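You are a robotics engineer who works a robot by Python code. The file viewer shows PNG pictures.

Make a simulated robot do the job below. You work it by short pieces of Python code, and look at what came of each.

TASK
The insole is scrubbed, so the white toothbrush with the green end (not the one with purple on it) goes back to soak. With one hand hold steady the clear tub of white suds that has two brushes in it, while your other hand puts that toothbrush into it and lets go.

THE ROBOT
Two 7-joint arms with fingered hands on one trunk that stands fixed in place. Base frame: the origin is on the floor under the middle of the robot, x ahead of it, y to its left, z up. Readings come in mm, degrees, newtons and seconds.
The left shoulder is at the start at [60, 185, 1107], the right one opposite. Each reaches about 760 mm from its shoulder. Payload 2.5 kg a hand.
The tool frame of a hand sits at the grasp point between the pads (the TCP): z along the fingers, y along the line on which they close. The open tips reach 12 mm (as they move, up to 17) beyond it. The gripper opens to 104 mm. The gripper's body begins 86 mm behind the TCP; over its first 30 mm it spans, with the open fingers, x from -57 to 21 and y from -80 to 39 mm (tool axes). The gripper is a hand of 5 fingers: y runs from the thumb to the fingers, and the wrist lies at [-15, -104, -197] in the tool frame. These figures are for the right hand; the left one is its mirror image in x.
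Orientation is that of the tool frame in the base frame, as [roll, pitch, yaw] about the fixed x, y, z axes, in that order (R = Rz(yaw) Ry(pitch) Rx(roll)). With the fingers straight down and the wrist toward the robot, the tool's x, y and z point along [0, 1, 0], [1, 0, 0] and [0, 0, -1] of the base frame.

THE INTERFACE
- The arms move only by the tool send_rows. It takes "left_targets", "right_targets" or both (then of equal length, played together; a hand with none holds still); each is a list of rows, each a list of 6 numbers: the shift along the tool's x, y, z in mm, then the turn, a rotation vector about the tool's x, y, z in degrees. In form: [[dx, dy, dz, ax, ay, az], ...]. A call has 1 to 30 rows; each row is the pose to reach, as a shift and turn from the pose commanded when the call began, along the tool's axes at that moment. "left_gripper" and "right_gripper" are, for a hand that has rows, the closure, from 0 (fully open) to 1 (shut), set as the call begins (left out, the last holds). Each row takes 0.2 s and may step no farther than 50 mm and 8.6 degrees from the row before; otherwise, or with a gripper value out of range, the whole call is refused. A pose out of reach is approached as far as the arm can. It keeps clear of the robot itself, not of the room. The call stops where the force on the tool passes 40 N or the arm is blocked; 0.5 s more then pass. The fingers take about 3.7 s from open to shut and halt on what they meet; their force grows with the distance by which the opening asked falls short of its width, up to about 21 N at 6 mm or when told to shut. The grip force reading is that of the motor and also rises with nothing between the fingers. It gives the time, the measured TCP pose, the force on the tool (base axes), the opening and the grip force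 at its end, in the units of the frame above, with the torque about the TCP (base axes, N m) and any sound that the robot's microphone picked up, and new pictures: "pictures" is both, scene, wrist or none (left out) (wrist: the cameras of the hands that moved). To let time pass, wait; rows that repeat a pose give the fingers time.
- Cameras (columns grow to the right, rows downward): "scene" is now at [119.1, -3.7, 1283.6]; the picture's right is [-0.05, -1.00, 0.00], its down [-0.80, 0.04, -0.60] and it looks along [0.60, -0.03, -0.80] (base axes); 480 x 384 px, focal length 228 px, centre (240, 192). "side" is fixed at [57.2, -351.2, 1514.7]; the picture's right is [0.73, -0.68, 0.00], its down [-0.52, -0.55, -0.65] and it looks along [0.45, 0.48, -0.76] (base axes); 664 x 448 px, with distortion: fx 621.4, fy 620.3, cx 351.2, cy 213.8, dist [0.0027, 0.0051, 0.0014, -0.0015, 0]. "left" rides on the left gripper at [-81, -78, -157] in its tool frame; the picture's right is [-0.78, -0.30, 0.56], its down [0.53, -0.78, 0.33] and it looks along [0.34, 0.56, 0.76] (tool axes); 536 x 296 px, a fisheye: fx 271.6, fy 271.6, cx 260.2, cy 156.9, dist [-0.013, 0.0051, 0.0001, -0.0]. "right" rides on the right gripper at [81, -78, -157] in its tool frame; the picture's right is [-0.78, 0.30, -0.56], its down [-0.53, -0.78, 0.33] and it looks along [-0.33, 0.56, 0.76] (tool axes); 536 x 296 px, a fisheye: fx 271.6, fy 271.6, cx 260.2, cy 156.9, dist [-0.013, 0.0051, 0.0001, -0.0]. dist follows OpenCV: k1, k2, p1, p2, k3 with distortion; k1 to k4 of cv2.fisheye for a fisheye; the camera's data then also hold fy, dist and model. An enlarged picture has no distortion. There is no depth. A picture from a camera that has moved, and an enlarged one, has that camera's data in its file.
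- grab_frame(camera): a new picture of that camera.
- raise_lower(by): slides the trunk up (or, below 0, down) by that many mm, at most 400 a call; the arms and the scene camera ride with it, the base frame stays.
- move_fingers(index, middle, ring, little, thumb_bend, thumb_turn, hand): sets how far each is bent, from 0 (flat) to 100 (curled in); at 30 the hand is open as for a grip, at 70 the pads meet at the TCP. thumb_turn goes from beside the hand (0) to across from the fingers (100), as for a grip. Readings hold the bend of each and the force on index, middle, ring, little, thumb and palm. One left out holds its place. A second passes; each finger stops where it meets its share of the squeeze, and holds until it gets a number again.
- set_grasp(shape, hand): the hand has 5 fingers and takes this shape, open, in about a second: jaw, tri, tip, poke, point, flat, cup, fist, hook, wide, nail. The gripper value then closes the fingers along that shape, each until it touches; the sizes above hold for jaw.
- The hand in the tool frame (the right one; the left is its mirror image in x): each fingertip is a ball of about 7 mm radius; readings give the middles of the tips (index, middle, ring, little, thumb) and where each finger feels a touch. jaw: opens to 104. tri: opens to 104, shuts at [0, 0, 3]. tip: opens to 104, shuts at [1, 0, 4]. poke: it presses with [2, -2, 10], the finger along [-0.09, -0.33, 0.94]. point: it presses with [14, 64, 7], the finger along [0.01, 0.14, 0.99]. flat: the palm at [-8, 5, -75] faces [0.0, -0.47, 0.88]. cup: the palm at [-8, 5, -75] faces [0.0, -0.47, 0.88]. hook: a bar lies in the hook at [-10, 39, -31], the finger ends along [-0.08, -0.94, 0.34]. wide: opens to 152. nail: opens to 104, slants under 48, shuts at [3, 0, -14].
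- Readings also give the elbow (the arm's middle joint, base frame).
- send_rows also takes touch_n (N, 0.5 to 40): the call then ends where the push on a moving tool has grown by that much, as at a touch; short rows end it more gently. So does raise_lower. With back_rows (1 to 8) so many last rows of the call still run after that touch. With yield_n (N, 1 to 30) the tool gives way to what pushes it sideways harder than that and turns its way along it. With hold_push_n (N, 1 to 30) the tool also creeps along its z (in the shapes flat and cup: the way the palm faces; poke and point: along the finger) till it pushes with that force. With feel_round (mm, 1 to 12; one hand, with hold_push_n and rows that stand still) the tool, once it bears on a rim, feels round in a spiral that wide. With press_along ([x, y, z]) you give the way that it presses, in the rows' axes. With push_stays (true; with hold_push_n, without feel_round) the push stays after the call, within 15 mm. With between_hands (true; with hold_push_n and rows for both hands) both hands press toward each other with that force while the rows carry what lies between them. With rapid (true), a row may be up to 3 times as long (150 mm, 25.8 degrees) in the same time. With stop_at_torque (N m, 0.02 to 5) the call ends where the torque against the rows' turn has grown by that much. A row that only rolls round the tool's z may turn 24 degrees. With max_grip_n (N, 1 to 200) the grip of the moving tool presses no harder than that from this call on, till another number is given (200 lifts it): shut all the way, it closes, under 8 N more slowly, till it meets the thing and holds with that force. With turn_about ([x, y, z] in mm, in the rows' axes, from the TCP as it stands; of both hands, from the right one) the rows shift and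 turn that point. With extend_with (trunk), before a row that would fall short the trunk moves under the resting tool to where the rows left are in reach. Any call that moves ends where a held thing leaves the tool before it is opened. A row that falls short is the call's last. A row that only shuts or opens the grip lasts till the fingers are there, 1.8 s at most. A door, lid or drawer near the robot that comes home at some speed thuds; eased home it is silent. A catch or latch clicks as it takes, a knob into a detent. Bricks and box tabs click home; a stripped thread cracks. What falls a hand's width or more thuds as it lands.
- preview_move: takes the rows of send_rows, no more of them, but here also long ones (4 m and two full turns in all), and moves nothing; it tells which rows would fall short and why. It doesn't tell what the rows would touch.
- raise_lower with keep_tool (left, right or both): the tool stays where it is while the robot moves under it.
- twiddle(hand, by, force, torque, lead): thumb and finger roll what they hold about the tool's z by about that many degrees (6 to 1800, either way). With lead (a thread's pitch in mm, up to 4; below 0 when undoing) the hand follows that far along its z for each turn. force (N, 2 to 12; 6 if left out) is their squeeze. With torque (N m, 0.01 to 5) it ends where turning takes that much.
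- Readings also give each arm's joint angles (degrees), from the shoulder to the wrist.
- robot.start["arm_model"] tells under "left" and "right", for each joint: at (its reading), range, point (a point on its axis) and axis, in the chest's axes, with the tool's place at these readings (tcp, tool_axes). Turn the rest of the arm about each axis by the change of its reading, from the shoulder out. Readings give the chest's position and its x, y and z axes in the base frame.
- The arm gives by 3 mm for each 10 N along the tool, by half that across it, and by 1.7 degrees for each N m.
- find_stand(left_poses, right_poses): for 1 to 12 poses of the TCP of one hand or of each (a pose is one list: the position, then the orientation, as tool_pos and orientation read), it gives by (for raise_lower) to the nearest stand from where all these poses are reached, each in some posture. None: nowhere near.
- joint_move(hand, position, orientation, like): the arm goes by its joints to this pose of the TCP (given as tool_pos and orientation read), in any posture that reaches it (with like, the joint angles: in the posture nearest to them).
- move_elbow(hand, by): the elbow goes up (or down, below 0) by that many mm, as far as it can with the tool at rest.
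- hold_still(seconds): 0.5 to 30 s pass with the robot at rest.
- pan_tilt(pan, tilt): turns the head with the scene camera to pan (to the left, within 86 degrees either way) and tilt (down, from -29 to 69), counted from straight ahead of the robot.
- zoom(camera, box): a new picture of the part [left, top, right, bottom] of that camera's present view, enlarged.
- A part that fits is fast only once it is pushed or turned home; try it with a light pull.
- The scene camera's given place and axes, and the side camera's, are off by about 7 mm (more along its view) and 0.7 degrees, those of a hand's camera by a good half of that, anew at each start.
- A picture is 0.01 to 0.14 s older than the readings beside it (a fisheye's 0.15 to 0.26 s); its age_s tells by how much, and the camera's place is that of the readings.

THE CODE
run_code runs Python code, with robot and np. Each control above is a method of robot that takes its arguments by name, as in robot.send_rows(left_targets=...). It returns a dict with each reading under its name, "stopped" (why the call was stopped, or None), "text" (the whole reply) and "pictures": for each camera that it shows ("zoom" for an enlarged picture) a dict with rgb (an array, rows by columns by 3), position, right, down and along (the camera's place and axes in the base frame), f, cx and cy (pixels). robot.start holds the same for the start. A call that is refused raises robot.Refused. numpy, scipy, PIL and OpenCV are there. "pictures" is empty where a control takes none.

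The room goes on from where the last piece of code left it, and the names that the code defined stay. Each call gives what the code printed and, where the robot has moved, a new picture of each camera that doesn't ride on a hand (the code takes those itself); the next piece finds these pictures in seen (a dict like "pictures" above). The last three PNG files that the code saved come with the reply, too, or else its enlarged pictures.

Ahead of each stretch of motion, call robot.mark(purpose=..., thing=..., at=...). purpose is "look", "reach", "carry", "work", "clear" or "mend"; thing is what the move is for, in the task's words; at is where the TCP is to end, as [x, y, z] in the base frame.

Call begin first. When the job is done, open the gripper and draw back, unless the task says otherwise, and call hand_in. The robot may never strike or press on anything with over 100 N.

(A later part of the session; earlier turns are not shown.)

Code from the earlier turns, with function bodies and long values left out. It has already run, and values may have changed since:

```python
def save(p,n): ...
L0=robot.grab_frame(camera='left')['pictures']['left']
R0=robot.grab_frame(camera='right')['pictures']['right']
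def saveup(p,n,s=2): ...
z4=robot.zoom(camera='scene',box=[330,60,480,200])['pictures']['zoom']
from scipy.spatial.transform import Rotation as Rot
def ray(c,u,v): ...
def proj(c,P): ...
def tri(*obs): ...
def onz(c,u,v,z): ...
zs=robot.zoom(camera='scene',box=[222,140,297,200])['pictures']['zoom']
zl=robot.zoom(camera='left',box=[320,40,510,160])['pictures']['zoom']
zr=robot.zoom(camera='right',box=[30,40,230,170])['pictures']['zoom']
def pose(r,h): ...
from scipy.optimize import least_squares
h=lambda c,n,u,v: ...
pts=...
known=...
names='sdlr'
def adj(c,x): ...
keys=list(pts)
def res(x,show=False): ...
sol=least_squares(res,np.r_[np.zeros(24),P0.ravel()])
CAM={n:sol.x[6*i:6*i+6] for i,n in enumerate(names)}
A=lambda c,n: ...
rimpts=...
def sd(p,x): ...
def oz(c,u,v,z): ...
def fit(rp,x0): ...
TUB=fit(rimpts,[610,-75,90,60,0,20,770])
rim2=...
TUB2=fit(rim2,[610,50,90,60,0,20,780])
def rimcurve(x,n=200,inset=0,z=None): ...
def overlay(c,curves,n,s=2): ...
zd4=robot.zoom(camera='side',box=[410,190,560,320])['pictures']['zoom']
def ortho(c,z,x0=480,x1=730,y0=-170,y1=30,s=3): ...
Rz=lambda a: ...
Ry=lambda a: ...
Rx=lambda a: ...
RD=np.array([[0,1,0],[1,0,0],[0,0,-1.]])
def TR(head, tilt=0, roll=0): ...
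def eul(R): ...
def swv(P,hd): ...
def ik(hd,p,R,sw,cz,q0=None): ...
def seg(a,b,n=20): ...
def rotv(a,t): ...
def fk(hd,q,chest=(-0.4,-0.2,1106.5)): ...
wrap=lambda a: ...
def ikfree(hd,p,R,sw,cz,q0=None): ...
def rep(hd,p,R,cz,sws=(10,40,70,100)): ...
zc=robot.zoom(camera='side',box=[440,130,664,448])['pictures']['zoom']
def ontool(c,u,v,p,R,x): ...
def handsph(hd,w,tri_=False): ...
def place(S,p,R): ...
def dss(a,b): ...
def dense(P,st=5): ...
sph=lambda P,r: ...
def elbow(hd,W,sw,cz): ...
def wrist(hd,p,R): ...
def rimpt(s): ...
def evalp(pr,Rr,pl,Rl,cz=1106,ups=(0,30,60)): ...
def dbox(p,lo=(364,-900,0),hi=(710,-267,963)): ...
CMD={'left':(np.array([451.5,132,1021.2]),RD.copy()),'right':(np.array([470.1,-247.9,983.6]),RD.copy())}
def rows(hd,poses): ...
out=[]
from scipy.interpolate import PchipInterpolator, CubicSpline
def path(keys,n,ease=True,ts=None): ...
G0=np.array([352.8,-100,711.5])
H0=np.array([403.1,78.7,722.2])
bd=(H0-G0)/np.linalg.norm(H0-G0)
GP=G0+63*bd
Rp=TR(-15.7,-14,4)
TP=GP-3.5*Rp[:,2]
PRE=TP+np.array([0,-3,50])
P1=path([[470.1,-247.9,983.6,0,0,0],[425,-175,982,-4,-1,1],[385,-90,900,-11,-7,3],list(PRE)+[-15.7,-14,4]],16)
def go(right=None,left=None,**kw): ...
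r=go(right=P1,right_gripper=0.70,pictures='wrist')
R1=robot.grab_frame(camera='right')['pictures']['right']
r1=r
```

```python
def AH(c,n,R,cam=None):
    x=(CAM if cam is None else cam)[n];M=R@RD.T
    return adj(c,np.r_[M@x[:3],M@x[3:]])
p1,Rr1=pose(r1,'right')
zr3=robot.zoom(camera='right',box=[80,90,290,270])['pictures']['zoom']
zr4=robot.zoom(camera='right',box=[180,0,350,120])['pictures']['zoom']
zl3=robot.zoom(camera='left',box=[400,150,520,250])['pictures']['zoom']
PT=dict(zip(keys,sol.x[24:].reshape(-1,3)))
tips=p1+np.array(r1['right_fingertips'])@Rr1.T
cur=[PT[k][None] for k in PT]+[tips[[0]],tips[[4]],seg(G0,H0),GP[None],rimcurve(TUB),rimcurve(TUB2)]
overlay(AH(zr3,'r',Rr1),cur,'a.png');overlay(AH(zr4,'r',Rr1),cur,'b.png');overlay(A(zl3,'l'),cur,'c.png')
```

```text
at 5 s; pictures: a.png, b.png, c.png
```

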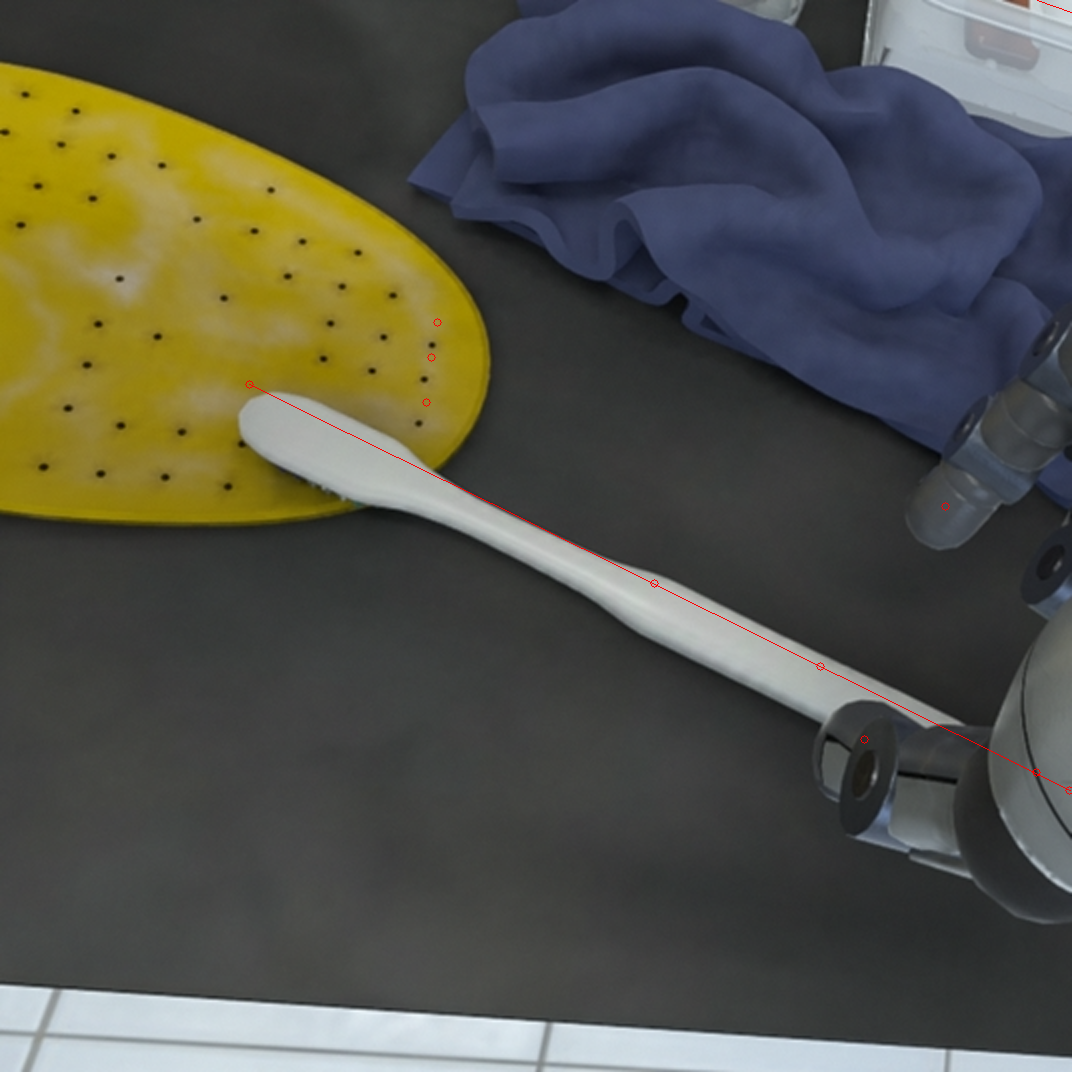

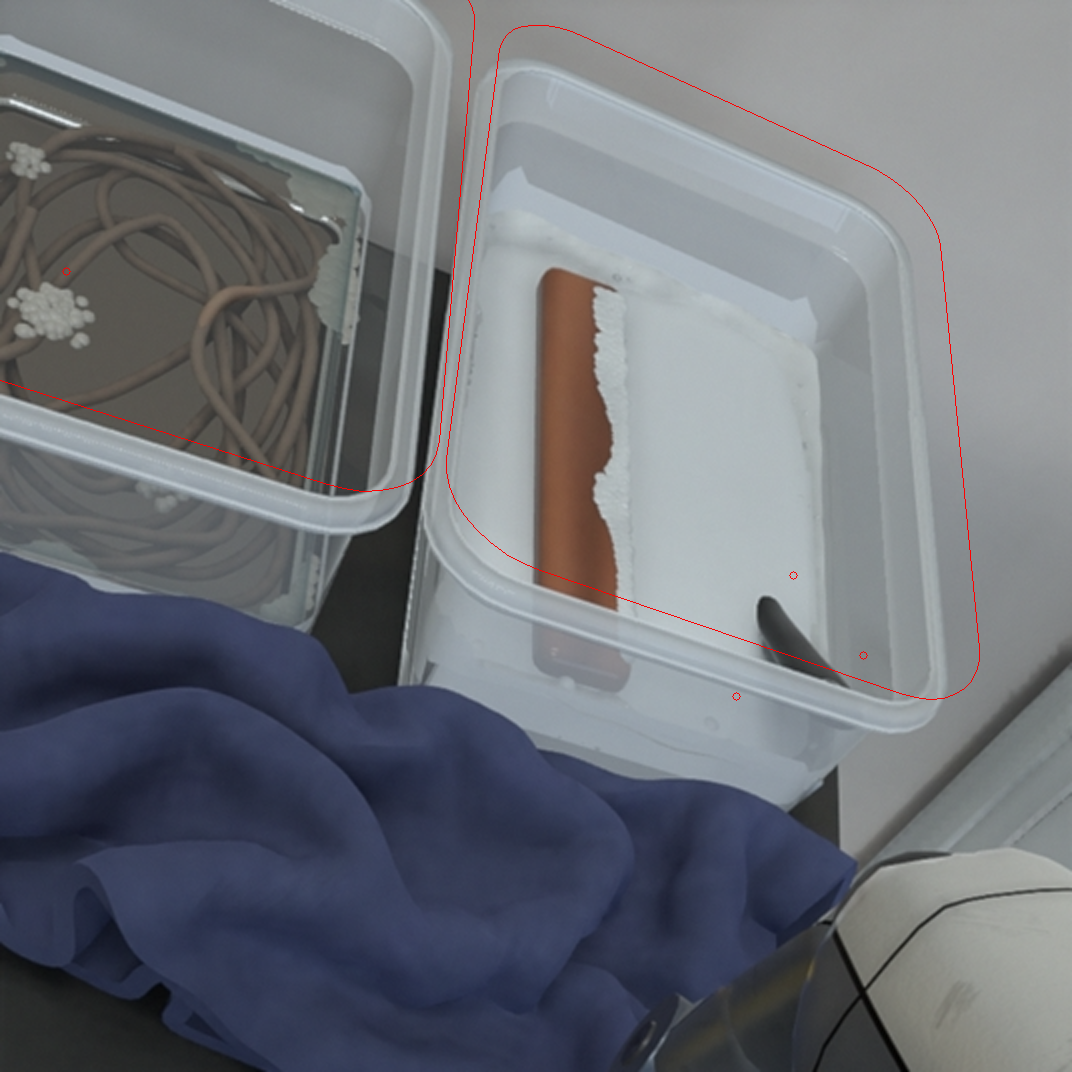

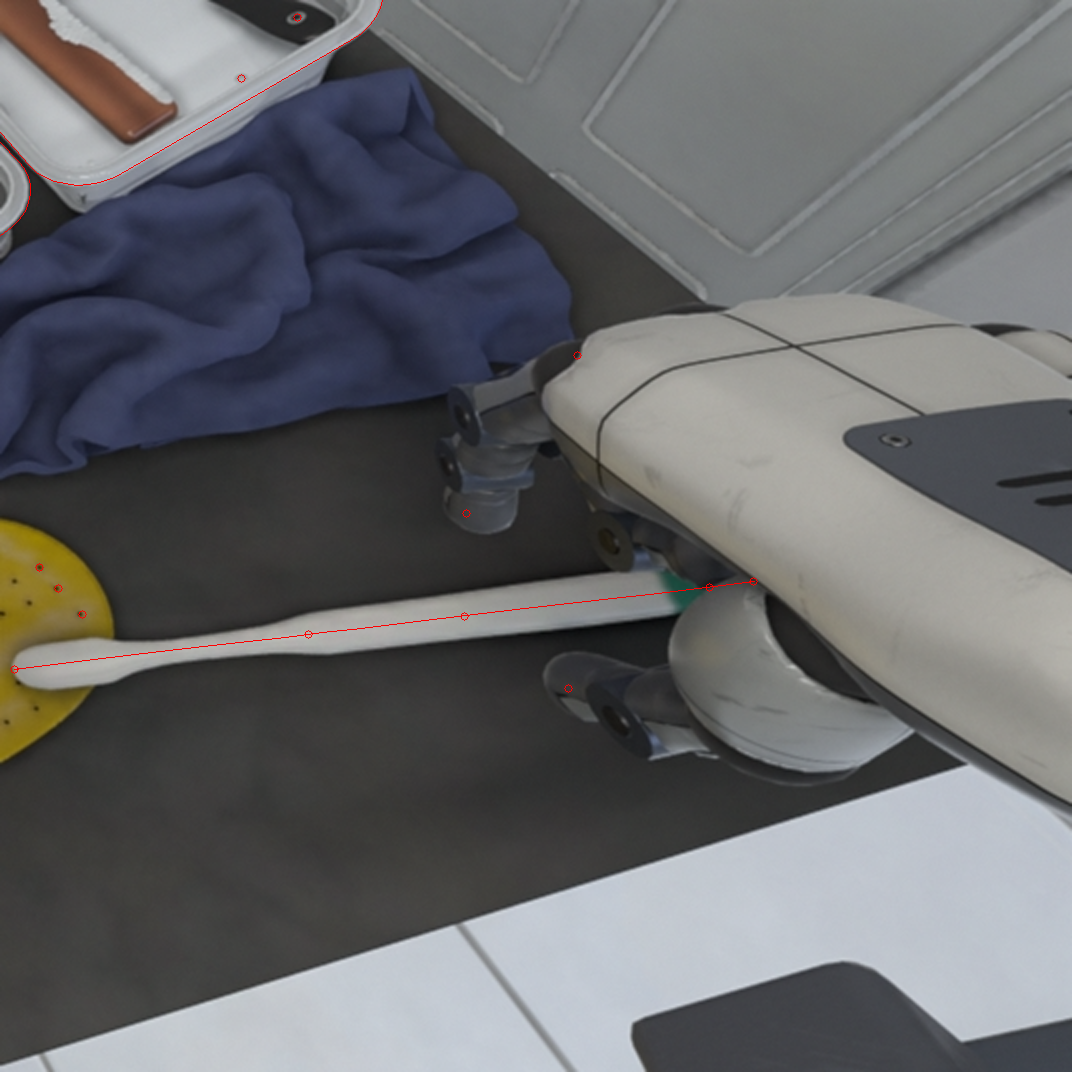

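```python
VIEW={'s':('s',RD),'d':('d',RD),'l':('l',RD),'r':('r',RD),'r1':('r',Rr1)}
pts['hole1'].append(h(zr3,'r1',418,423));pts['hole2'].append(h(zr3,'r1',424,379));pts['hole3'].append(h(zr3,'r1',432,345))
pts['head'].append(h(zr3,'r1',243,408));pts['neck'].append(h(zr3,'r1',650,604))
pts['foam'].append(h(zr4,'r1',50,312));pts['bubble'].append(h(zr4,'r1',711,724));pts['blacktip'].append(h(zr4,'r1',767,604));pts['drop'].append(h(R1,'r1',237,122))
known+= [(tips[0],[h(zl3,'l',479,508),h(zr3,'r1',945,512)]),(tips[4],[h(zl3,'l',578,683),h(zr3,'r1',860,745)])]
def AV(c,n):
    cn,R=VIEW[n];x=CAM[cn];M=R@RD.T
    return adj(c,np.r_[M@x[:3],M@x[3:]]+VE.get(n,np.zeros(6)))
def ba(show=True):
    global CAM,VE,PT,keys
    keys=list(pts);vs=[v for v in VIEW if v not in('s','d')];nv=len(vs)
    pre={k:[(ray(c,u,v),n) for c,n,u,v in pts[k]] for k in keys};kn=[(p,[(ray(c,u,v),n) for c,n,u,v in ob]) for p,ob in known]
    def res(x,show=False):
        cam={n:x[6*i:6*i+6] for i,n in enumerate(names)};ve={v:x[24+6*i:30+6*i] for i,v in enumerate(vs)};P=x[24+6*nv:].reshape(-1,3);r=[]
        for n in names:
            s=1 if n in 'sd' else .55
            r+=list(cam[n][:3]/(5*s))+list(cam[n][3:]/(.5*s))
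        for v in vs:r+=list(ve[v][:3]/.5)+list(ve[v][3:]/.12)
        T={}
        for v,(cn,R) in VIEW.items():
            M=R@RD.T;e=np.r_[M@cam[cn][:3],M@cam[cn][3:]]+ve.get(v,0);T[v]=(e[:3],Rot.from_rotvec(np.radians(e[3:])).as_matrix())
        for k,p in zip(keys,P):
            e=[]
            for (o,d),n in pre[k]:
                q=np.cross(T[n][1]@d,p-o-T[n][0]);e.append(round(float(np.linalg.norm(q)),1))
                r+=list(q/(1.2 if k in('green','head','gtip','neck','cloth','blacktip','foam') else .5))
            if show:print(k,p.round(1),e)
        e=[]
        for p,ob in kn:
            for (o,d),n in ob:
                q=np.cross(T[n][1]@d,p-o-T[n][0]);r+=list(q/1.3);e.append((n,round(float(np.linalg.norm(q)),1)))
        if show:print(e,{k:v.round(2) for k,v in {**cam,**{'v'+k:v for k,v in ve.items()}}.items()})
        r.append((P[keys.index('tabNear')][2]-P[keys.index('drop')][2])/.7)
        return (np.array(r),cam,ve,P) if show else np.array(r)
    s=least_squares(res,np.r_[np.zeros(24+6*nv),np.array([tri(*[(c,u,v) for c,n,u,v in pts[k]])[0] for k in keys]).ravel()])
    _,CAM,VE,P=res(s.x,True);PT=dict(zip(keys,P));print('cost',s.cost,np.sqrt(np.diag(np.linalg.inv(s.jac.T@s.jac)))[24+6*nv:].reshape(-1,3).round(1)[[0,1,4]])
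ba()
```

```text
tabNear [ 301.4 -148.6  698.1] [0.3, 0.4, 0.6, 0.2]
rivet [ 549.1 -117.9  743.5] [0.4, 0.2, 0.1, 0.1]
blacktip [ 591.5 -113.4  721.8] [0.6, 0.5, 0.2, 0.4, 0.3]
drop [529.6 119.7 698. ] [0.2, 0.4, 0.4, 0.3, 0.3]
hole1 [411.7  51.8 704.3] [0.4, 0.4, 0.1, 0.3, 0.2]
hole2 [422.2  53.6 704.3] [0.2, 0.3, 0.1, 0.1, 0.1]
hole3 [431.   54.9 703.5] [0.2, 0.3, 0.1, 0.4, 0.5]
cloth [ 422.4 -111.8  706.1] [0.1, 0.3, 0.5, 0.3]
lab1 [630.  145.6 784.8] [0.2, 0.2, 0.2]
lab2 [660.4 145.5 786.4] [0.1, 0.1, 0.2]
lab3 [657.5 118.7 788.6] [0.1, 0.3, 0.2]
lab4 [631.7 118.7 788.6] [0.1, 0.3, 0.5]
green [355.3 -91.3 706. ] [0.5, 0.2, 0.6, 0.2]
head [403.6  81.  715. ] [0.5, 0.0, 0.6, 0.2]
gtip [ 352.9 -100.5  703.8] [0.8, 0.8, 0.7, 0.6]
neck [380.3  -1.7 711.5] [1.3, 0.6, 0.7, 0.2, 1.0]
bubble [548.3 -99.3 721.8] [0.3, 0.3, 0.3, 0.3]
foam [607.5  58.  716.8] [0.2, 0.5, 0.3, 0.1, 0.5]
[('s', 1.0), ('d', 1.3), ('s', 0.7), ('d', 1.8), ('s', 1.1), ('d', 1.6), ('s', 0.7), ('s', 1.9), ('s', 1.3), ('l', 1.0), ('r1', 1.1), ('l', 0.9), ('r1', 1.0)] {'s': array([-7.38, -0.93, 12.01,  0.13,  0.32,  0.97]), 'd': array([-3.4 , -8.69,  8.95, -0.19,  0.23, -0.05]), 'l': array([-3.1 ,  0.62,  4.76, -0.16,  0.23, -0.3 ]), 'r': array([ 3.05,  0.71, -0.5 , -0.37, -0.27, -0.08]), 'vl': array([-0.1 ,  0.02,  0.16, -0.03,  0.04, -0.06]), 'vr': array([-0.06, -0.24, -0.46, -0.17,  0.12,  0.01]), 'vr1': array([ 0.23,  0.1 ,  0.48,  0.05, -0.18, -0.07])}
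cost 35.51404441996642 [[0.8 0.9 2.1]
 [1.2 0.8 2. ]
 [0.9 0.6 2.2]]
at 5 s; pictures: none, as the robot has not moved
```

```python
G0=PT['gtip'];H0=PT['head'];bd=(H0-G0)/np.linalg.norm(H0-G0);GP=G0+63*bd;print(GP,np.linalg.norm(H0-G0))
TP=np.array([GP[0]+.4,GP[1]-.9,711.5])
zsq=[764,759,754,749,744,739,734,729,725,721.5,718.5,716.5,715,713.8,712.8,711.8,710.8,709.8,708.8,707.8,706.8]
P2=[(np.array([TP[0],TP[1]+(PRE[1]-TP[1])*max(z-722,0)/(768.5-722),z]),Rp) for z in zsq]
print(robot.preview_move(right_targets=rows('right',P2))['text'])
```

```text
[369.7788957  -39.95392635 707.53257936] 188.82365964899856
every row is in reach
right fingertips at the last pose, as now bent (base frame): [[391.0, -45.0, 701.0], [364.0, -60.0, 750.0], [357.0, -76.0, 754.0], [353.0, -88.0, 758.0], [347.0, -33.0, 705.0]]
at 5 s; pictures: scene, side
```

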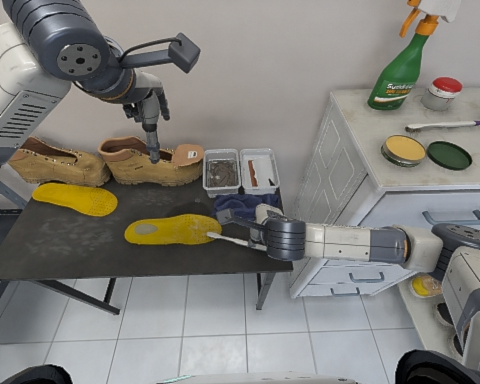

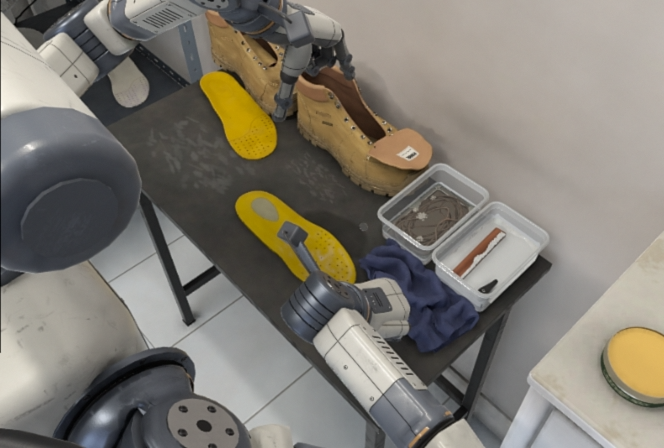

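```python
robot.mark(purpose='reach',thing='white toothbrush with the green end',at=[float(v) for v in TP.round()])
r=r2=go(right=P2,touch_n=2.0)
p2,Rr2=pose(r2,'right');VIEW['r2']=('r',Rr2)
zr5=robot.zoom(camera='right',box=[90,110,310,280])['pictures']['zoom']
zl4=robot.zoom(camera='left',box=[400,170,500,250])['pictures']['zoom']
tips2=p2+np.array(r2['right_fingertips'])@Rr2.T;print(tips2)
cur=[PT[k][None] for k in PT]+[tips2[[0]],tips2[[4]],GP[None]]
overlay(AV(zr5,'r2'),cur,'a.png');overlay(AV(zl4,'l'),cur,'c.png')
```

```text
time_s: 9.2
left_tool_pos: [451.5, 132.0, 1021.2]
left_orientation: [-179.9, 0.0, 90.0]
left_wrist_force: [0.5, -0.4, -0.1]
left_torque: [0.01, 0.03, 0.03]
left_width: 104.1
left_grip_force: 0.1
left_shape: tip
left_bend: [30.0, 93.0, 95.0, 96.0, 30.0, 97.0]
left_finger forces: [0.0, 0.0, 0.0, 0.0, 0.0, 0.1]
left_fingertips: [[0.2, 58.2, 1.5], [9.3, -4.4, -47.0], [24.7, -7.6, -55.7], [35.8, -7.8, -61.5], [-0.3, -60.4, 1.7]]
left_joint angles: [77.6, 40.9, -49.0, 117.3, 59.3, -108.0, 58.1]
left_elbow: [275.0, 350.9, 1074.2]
right_tool_pos: [370.6, -40.6, 713.5]
right_orientation: [-175.8, -14.2, 74.3]
right_wrist_force: [-0.6, -0.3, 0.6]
right_torque: [0.02, -0.05, -0.01]
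right_width: 29.3
right_grip_force: 0.0
right_shape: tip
right_bend: [58.0, 93.0, 95.0, 96.0, 59.0, 100.0]
right_finger forces: [0.7, 0.0, 0.0, 0.1, 0.0, 0.0]
right_fingertips: [[0.0, 22.2, 4.4], [-9.5, -3.7, -46.7], [-25.0, -7.4, -54.8], [-36.2, -7.7, -61.5], [0.6, -23.7, 2.9]]
right_touch: [[-6.0, 22.8, 10.6], -, -, -, -]
right_joint angles: [65.7, 34.2, -111.8, 118.6, -163.6, 74.5, -54.1]
right_elbow: [267.4, -318.1, 1005.3]
right joints allow a turn about the tool's z of: [320.0, 0.0]
trunk travel left (down, up): [-502.0, 438.0]
chest position: [-0.4, -0.2, 1105.8]
chest axes: [[1.0, 0.0, 0.0001], [0.0, 1.0, 0.0], [-0.0001, 0.0, 1.0]]
head pan, tilt: [-2.7, 52.9]
stopped in row 17 (right hand): the force on the tool changed by as much as was asked; the commanded pose now lies on the row's line, as far along as the tool got
[[392.00335269 -45.08374113 707.66968618]
 [364.73844796 -60.4559466  756.58379733]
 [357.13677574 -76.05545135 760.87565368]
 [353.93799845 -88.14315526 764.6273517 ]
 [347.8751771  -33.31344719 712.52605316]]
at 9 s; pictures: scene, side, a.png, c.png
```

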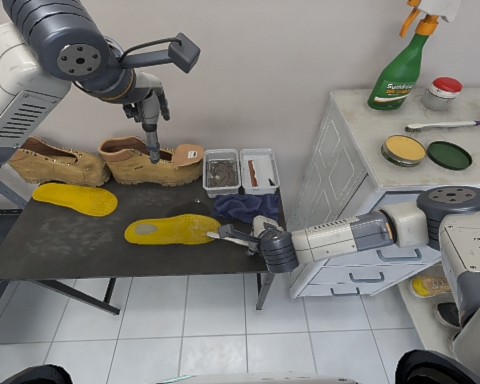

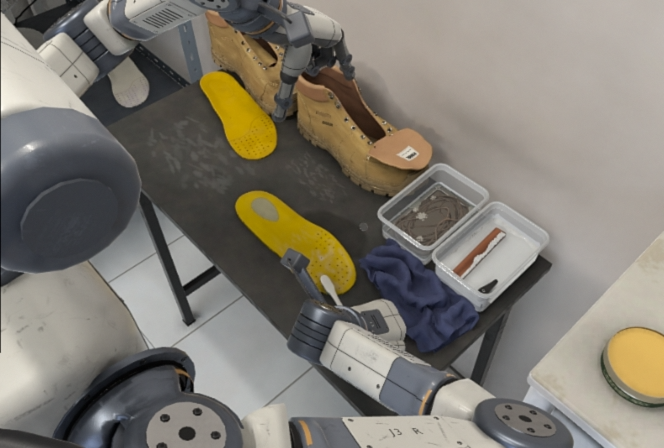

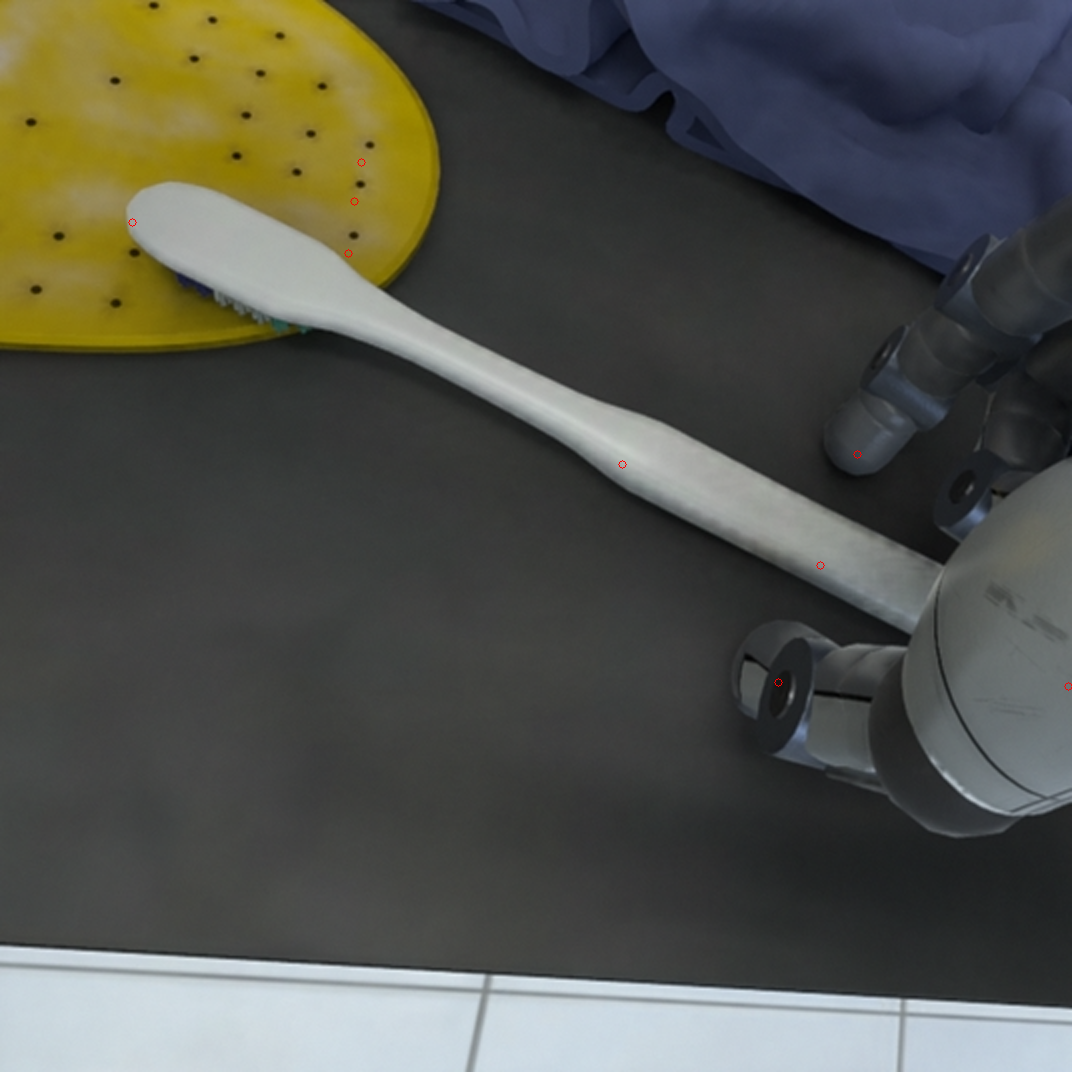

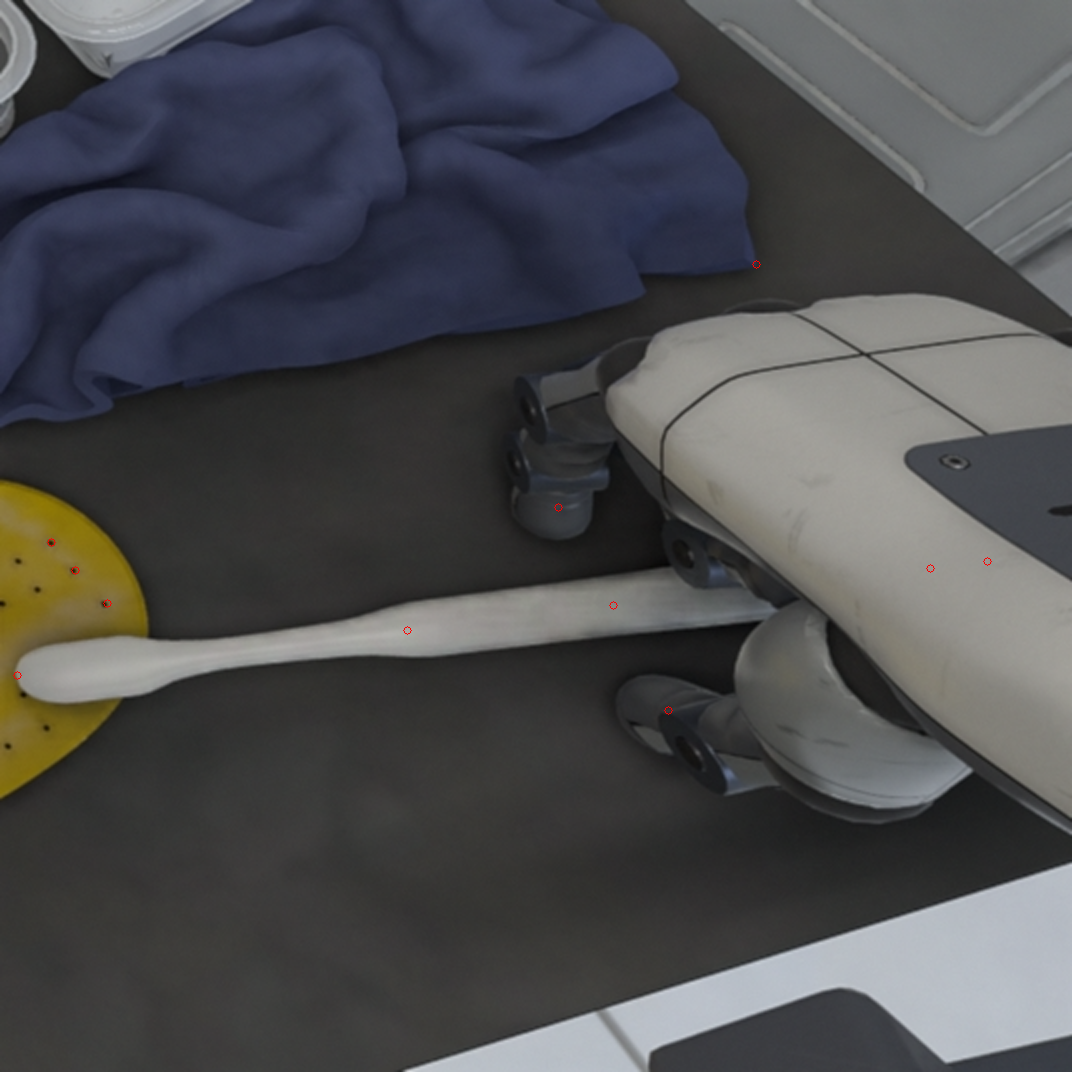

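```python
r=r3=robot.send_rows(right_targets=[[0,0,0,0,0,0]],right_gripper=1.0,max_grip_n=12)
print(r['text'])
p3,Rr3=pose(r3,'right')
zr6=robot.zoom(camera='right',box=[90,110,310,280])['pictures']['zoom']
zl5=robot.zoom(camera='left',box=[400,170,500,250])['pictures']['zoom']
saveup(zr6,'a.png');saveup(zl5,'c.png')
for c,(p,R) in[(R0,pose(robot.start,'right')),(zr3,(p1,Rr1)),(zr5,(p2,Rr2)),(zr6,(p3,Rr3)),(L0,pose(robot.start,'left')),(zl3,pose(r1,'left')),(zl4,pose(r2,'left')),(zl5,pose(r3,'left'))]:
    print((R.T@(c['position']-p)).round(1),(R.T@c['along']).round(4),(R.T@c['right']).round(4))
```

```text
time_s: 10.9
left_tool_pos: [451.5, 131.9, 1021.3]
left_orientation: [180.0, 0.0, 90.0]
left_wrist_force: [0.3, -0.3, 0.1]
left_mean force: [-0.01, -0.01, 0.21]
left_torque: [0.01, -0.03, -0.01]
left_width: 104.1
left_grip_force: 0.0
left_shape: tip
left_bend: [30.0, 93.0, 95.0, 96.0, 30.0, 97.0]
left_finger forces: [0.1, 0.0, 0.0, 0.0, 0.0, 0.1]
left_fingertips: [[0.2, 58.2, 1.5], [9.3, -4.4, -47.0], [24.7, -7.6, -55.7], [35.8, -7.8, -61.5], [-0.3, -60.4, 1.7]]
left_joint angles: [77.6, 40.9, -49.0, 117.3, 59.3, -108.0, 58.1]
left_elbow: [275.0, 350.9, 1074.2]
right_tool_pos: [368.6, -39.9, 714.1]
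right_orientation: [-175.7, -14.2, 74.2]
right_wrist_force: [0.1, -0.5, 0.8]
right_mean force: [0.09, -0.11, 0.36]
right_torque: [0.0, 0.02, -0.03]
right_width: 5.0
right_grip_force: 12.0
right_shape: tip
right_bend: [67.0, 97.0, 99.0, 100.0, 68.0, 100.0]
right_finger forces: [11.3, 0.0, 0.0, 0.1, 11.2, 0.0]
right_fingertips: [[1.8, 10.2, 4.4], [-9.4, -3.9, -53.5], [-23.4, -7.1, -60.2], [-35.6, -7.4, -66.5], [-0.6, -11.7, 3.5]]
right_touch: [[2.0, 5.9, 4.5], -, -, -, [-0.2, -5.4, 4.7]]
right_joint angles: [65.6, 34.0, -111.8, 118.6, -163.6, 74.8, -54.0]
right_elbow: [267.3, -320.3, 1002.4]
right joints allow a turn about the tool's z of: [320.0, 0.0]
trunk travel left (down, up): [-502.0, 438.0]
chest position: [-0.4, -0.2, 1105.8]
chest axes: [[1.0, 0.0, 0.0], [0.0, 1.0, 0.0], [0.0, 0.0, 1.0]]
head pan, tilt: [-2.7, 52.9]
[  82.5  -79.1 -158. ] [-0.3344  0.5547  0.7618] [-0.7777  0.2942 -0.5556]
[  79.8  -79.8 -157.2] [-0.3349  0.5546  0.7616] [-0.7755  0.2972 -0.5572]
[  81.2  -77.9 -158.7] [-0.334   0.5565  0.7608] [-0.7763  0.2952 -0.5569]
[  81.6  -78.  -157.1] [-0.335   0.5573  0.7598] [-0.7751  0.2956 -0.5585]
[ -83.   -77.4 -158.1] [0.3339 0.556  0.7612] [-0.7769 -0.2951  0.5563]
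[ -83.   -77.5 -158.1] [0.3339 0.5559 0.7612] [-0.7769 -0.2951  0.5563]
[ -83.   -77.8 -158. ] [0.334  0.5572 0.7602] [-0.7769 -0.2941  0.5568]
[ -83.   -77.4 -158. ] [0.3339 0.556  0.7612] [-0.7769 -0.295   0.5563]
at 11 s; pictures: scene, side, a.png, c.png
```

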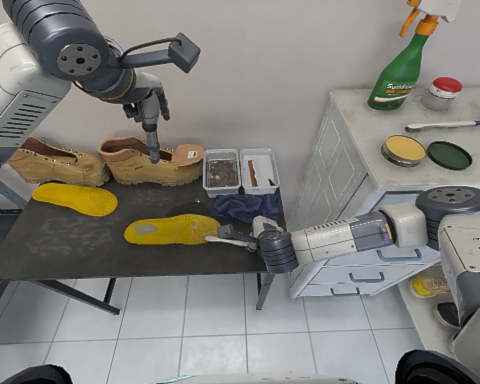

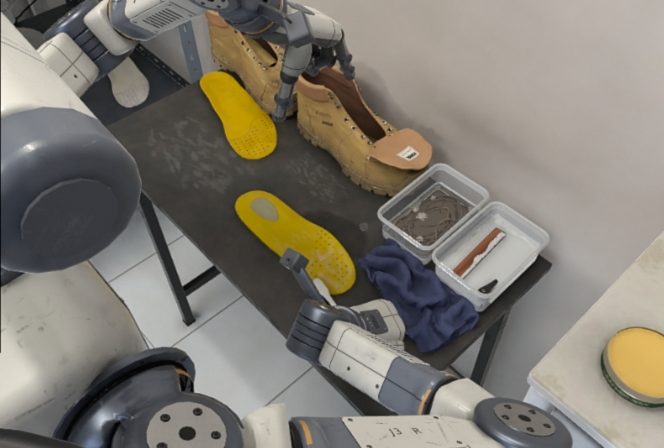

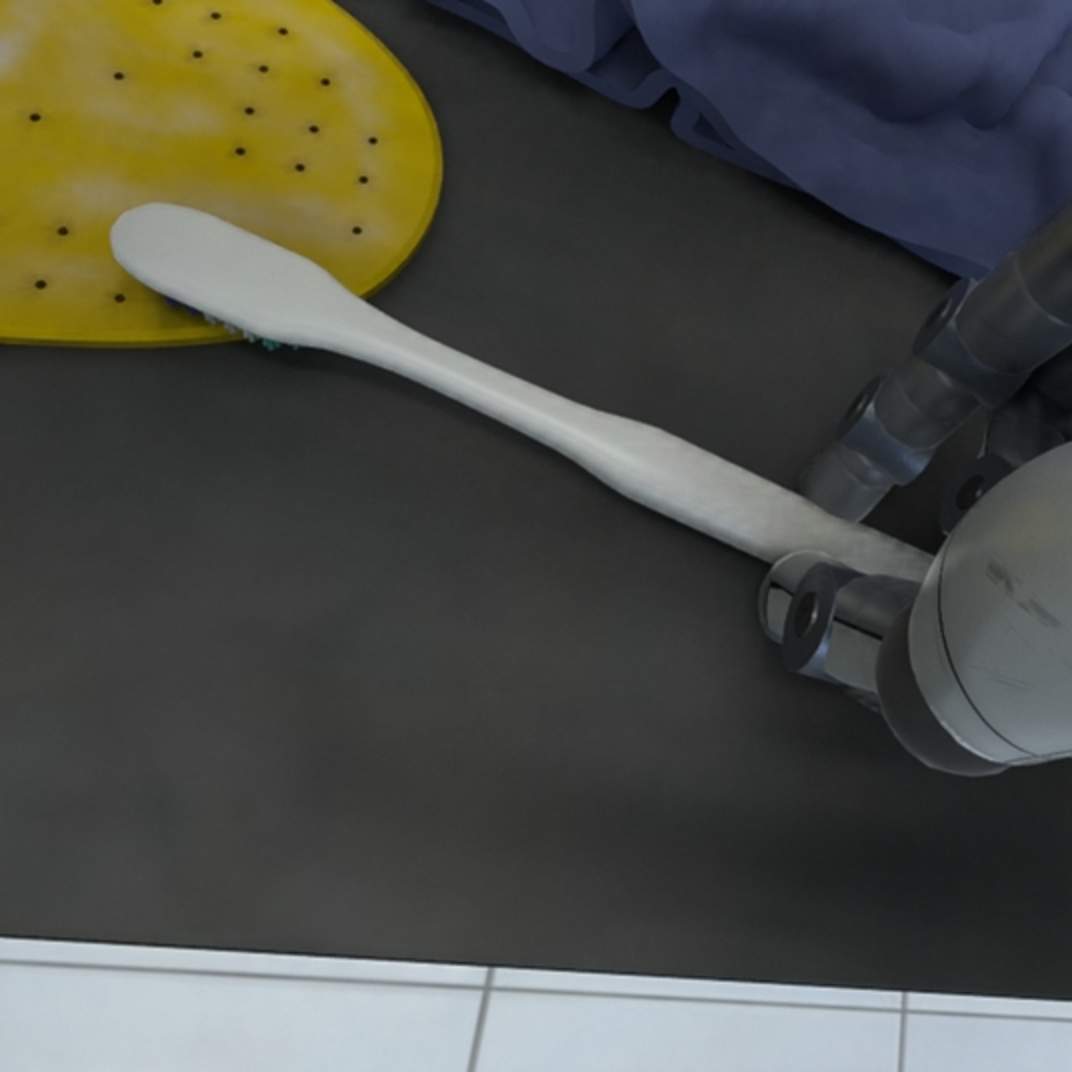

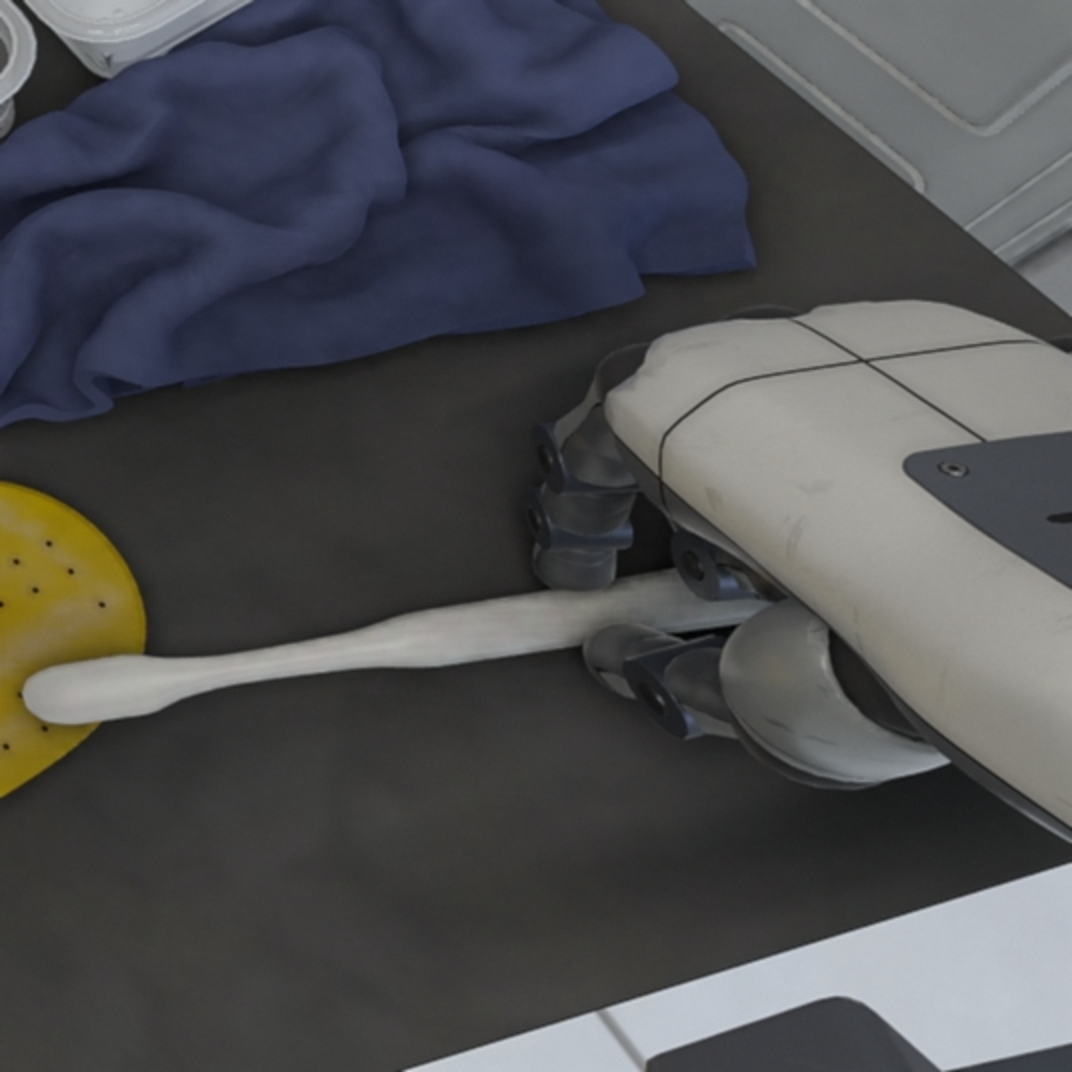

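```python
import inspect
pts['hole1'].append(h(zr5,'r2',354,235));pts['hole2'].append(h(zr5,'r2',360,184));pts['hole3'].append(h(zr5,'r2',370,145));pts['head'].append(h(zr5,'r2',130,203))
known+= [(tips2[0],[h(zl4,'l',552,506),h(zr5,'r2',862,438)]),(tips2[4],[h(zl4,'l',655,710),h(zr5,'r2',778,668)])]
def ba():
    global CAM,VE,PT,keys
    keys=list(pts);vs=[v for v in VIEW if v not in('s','d')];nv=len(vs)
    pre={k:[(ray(c,u,v),n) for c,n,u,v in pts[k]] for k in keys};kn=[(p,[(ray(c,u,v),n) for c,n,u,v in ob]) for p,ob in known]
    def res(x,show=False):
        cam={n:x[6*i:6*i+6] for i,n in enumerate(names)};ve={v:x[24+6*i:30+6*i] for i,v in enumerate(vs)};P=x[24+6*nv:].reshape(-1,3);r=[]
        for n in names:
            s=1 if n in 'sd' else .55
            r+=list(cam[n][:3]/(6*s))+list(cam[n][3:]/(.5*s))
        for v in vs:r+=list(ve[v][:3]/.9)+list(ve[v][3:]/.1)
        T={}
        for v,(cn,R) in VIEW.items():
            M=R@RD.T;e=np.r_[M@cam[cn][:3],M@cam[cn][3:]]+ve.get(v,0);T[v]=(e[:3],Rot.from_rotvec(np.radians(e[3:])).as_matrix())
        for k,p in zip(keys,P):
            e=[]
            for (o,d),n in pre[k]:
                q=np.cross(T[n][1]@d,p-o-T[n][0]);e.append(round(float(np.linalg.norm(q)),1))
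                r+=list(q/(1.2 if k in('green','head','gtip','neck','cloth','blacktip','foam') else .5))
            if show:print(k,p.round(1),e)
        e=[]
        for p,ob in kn:
            for (o,d),n in ob:
                q=np.cross(T[n][1]@d,p-o-T[n][0]);r+=list(q/1.3);e.append((n,round(float(np.linalg.norm(q)),1)))
        if show:print(e,{k:v.round(2) for k,v in {**cam,**{'v'+k:v for k,v in ve.items()}}.items()})
        r+=[(P[keys.index('tabNear')][2]-700.3)/.9,(P[keys.index('drop')][2]-700.3)/.9]
        return (np.array(r),cam,ve,P) if show else np.array(r)
    s=least_squares(res,np.r_[np.zeros(24+6*nv),np.array([tri(*[(c,u,v) for c,n,u,v in pts[k]])[0] for k in keys]).ravel()])
    _,CAM,VE,P=res(s.x,True);PT=dict(zip(keys,P));print('cost',s.cost)
ba()
rp=[(AV(zs,'s'),rimpts[0][1]),(AV(zl,'l'),rimpts[1][1]),(AV(zr,'r'),rimpts[2][1]),(AV(zr4,'r1'),[(520,61),(700,126),(860,200),(912,275),(930,480),(946,690),(890,733),(700,672),(520,615),(424,510),(450,300)])]
def fit2(rp,x0):
    # outer silhouette of a lip between z-t and z
    f=lambda x:[min(sd(oz(c,u/2,v/2,x[6]-1),x[:6]),sd(oz(c,u/2,v/2,x[6]-x[7]),x[:6])) for c,l in rp for u,v in l]+[(x[7]-4)*.5]
    s=least_squares(f,x0,loss='soft_l1');print(s.x.round(1),np.round(s.fun,1));return s.x
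T8=fit2(rp,list(TUB[:6])+[758,4]);TUB=T8[:7]
rp2=[(AV(zs,'s'),rim2[0][1]),(AV(zl,'l'),rim2[1][1]),(AV(zr,'r'),rim2[2][1]),(AV(zr4,'r1'),[(451,60),(432,280),(410,490),(340,534),(160,484),(10,437)])]
TUB2=fit2(rp2,list(TUB2[:6])+[758,4])[:7]
zd5=robot.zoom(camera='side',box=[420,195,560,315])['pictures']['zoom']
cur=[rimcurve(TUB,z=TUB[6]-1),rimcurve(TUB,inset=6)]
overlay(AV(zd5,'d'),cur,'a.png');overlay(AV(zr4,'r1'),cur,'b.png')
for ob in [[(zs,'s',336,265),(zl,'l',227,590),(zr,'r',652,497),(zd4,'d',742,259)],[(zs,'s',408,260),(zl,'l',256,567),(zr,'r',694,518),(zd4,'d',806,298)],[(zl,'l',392,733),(zr,'r',482,700)],[(zl,'l',428,712),(zr,'r',531,724)]]:
    print(tri(*[(AV(c,n),u/2,v/2) for c,n,u,v in ob]))
print('dresser near corner',tri((A(z4,'s'),400/2,700/2),(A(zc,'d'),848/2,686/2)),tri((A(z4,'s'),145/2,168/2),(A(zc,'d'),1315/2,190/2)))
VIEW['r3']=('r',Rr3)
Hh=tri((AV(zr6,'r3'),113/2,226/2),(AV(zl5,'l'),24/2,696/2));print(Hh,Rr3.T@(Hh[0]-p3))
Nk=tri((AV(zr6,'r3'),630/2,455/2),(AV(zl5,'l'),415/2,640/2));print(Nk,Rr3.T@(Nk[0]-p3))
```

```text
tabNear [ 301.3 -148.2  700.2] [0.2, 0.4, 0.4, 0.2]
rivet [ 547.9 -117.8  745.6] [0.3, 0.3, 0.2, 0.2]
blacktip [ 590.2 -113.3  724. ] [0.7, 0.4, 0.4, 0.4, 0.4]
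drop [528.6 119.1 700.3] [0.2, 0.3, 0.5, 0.3, 0.3]
hole1 [411.2  51.4 706.5] [0.4, 0.4, 0.2, 0.3, 0.2, 0.2]
hole2 [421.6  53.2 706.5] [0.2, 0.3, 0.1, 0.1, 0.2, 0.1]
hole3 [430.3  54.4 705.9] [0.1, 0.4, 0.1, 0.4, 0.4, 0.4]
cloth [ 421.7 -111.6  708.3] [0.1, 0.3, 0.5, 0.3]
lab1 [628.7 144.8 786.8] [0.2, 0.2, 0.2]
lab2 [658.9 144.7 788.4] [0.1, 0.1, 0.2]
lab3 [656.  118.  790.6] [0.1, 0.3, 0.2]
lab4 [630.3 118.  790.6] [0.1, 0.3, 0.4]
green [355.  -91.2 708. ] [0.4, 0.2, 0.6, 0.2]
head [402.8  80.6 717.4] [0.6, 0.2, 0.7, 0.1, 0.9]
gtip [ 352.5 -100.4  705.8] [0.8, 0.9, 0.7, 0.6]
neck [379.8  -1.9 713.5] [1.3, 0.5, 0.8, 0.3, 1.0]
bubble [547.1 -99.2 724. ] [0.3, 0.3, 0.3, 0.3]
foam [606.1  57.5 719.1] [0.2, 0.5, 0.3, 0.1, 0.6]
[('s', 1.2), ('d', 1.3), ('s', 0.8), ('d', 1.7), ('s', 1.0), ('d', 1.5), ('s', 0.6), ('s', 1.8), ('s', 1.2), ('l', 1.6), ('r1', 1.4), ('l', 1.1), ('r1', 0.7), ('l', 0.3), ('r2', 0.5), ('l', 1.5), ('r2', 0.9)] {'s': array([-7.56, -0.82, 11.55,  0.11,  0.25,  0.95]), 'd': array([-2.74, -8.52,  7.76, -0.13,  0.22, -0.04]), 'l': array([-3.58,  0.16,  4.93, -0.16,  0.22, -0.32]), 'r': array([ 1.68,  0.17, -0.41, -0.3 , -0.3 , -0.09]), 'vl': array([-0.27,  0.01,  0.37, -0.02,  0.03, -0.04]), 'vr': array([ 0.08, -0.43, -0.93, -0.08,  0.06,  0.01]), 'vr1': array([ 1.31,  0.  ,  1.64,  0.01, -0.16, -0.07]), 'vr2': array([-1.14,  0.19, -0.67,  0.  ,  0.06,  0.02])}
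cost 36.197297129769424
[612.4 -78.4  85.2  57.4   1.1  19.3 760.1   4.8] [ 0.  -0.6 -0.1 -0.5  0.3 -0.1 -2.1 -0.9 -0.7 -0.1  0.2  0.4  0.3  0.9
 -0.5 -0.4  0.  -1.3 -0.5 -0.5  0.2 -0.3  0.4  1.7 -0.4 -0.9  0.  -0.2
  0.9  0.7  0.1  2.3  0.3  0.1  0.4  0.3  0.  -0.4  2.3  1.6 -0.7 -1.2
 -1.1  0.6  0.2  0.7  0.1  0.1  0.4]
[613.   41.6  85.7  57.7   2.9  18.4 759.6   4.2] [-0.1 -0.4  0.7  0.5  0.7 -0.6 -0.9  2.  -0.3 -0.1  0.   2.1 -0.7 -0.5
  0.1  0.2  0.6 -2.5  0.7 -0.6 -0.  -0.5  0.4 -0.4 -0.5 -0.6  0.2  0.5
  0.3  0.1]
(array([669.9, -48.8, 729.3]), [0.3, 1.0, 0.1, 0.6])
(array([671.3, -67.5, 730.1]), [1.0, 1.2, 1.2, 0.4])
(array([546.1, -58.4, 731.1]), [0.2, 0.2])
(array([547.4, -76.1, 729.4]), [0.3, 0.3])
dresser near corner (array([ 372.9, -275.8,  951.1]), [0.8, 0.8]) (array([ 707.6, -275.1,  958.5]), [0.4, 0.4])
(array([397.6,  82.3, 718.3]), [0.8, 0.8]) [122.67548498  -3.35058427  27.03662274]
(array([377.4,  -1.5, 715.5]), [0.4, 0.4]) [38.48648751 -1.36053948  8.42016694]
at 11 s; pictures: a.png, b.png
```

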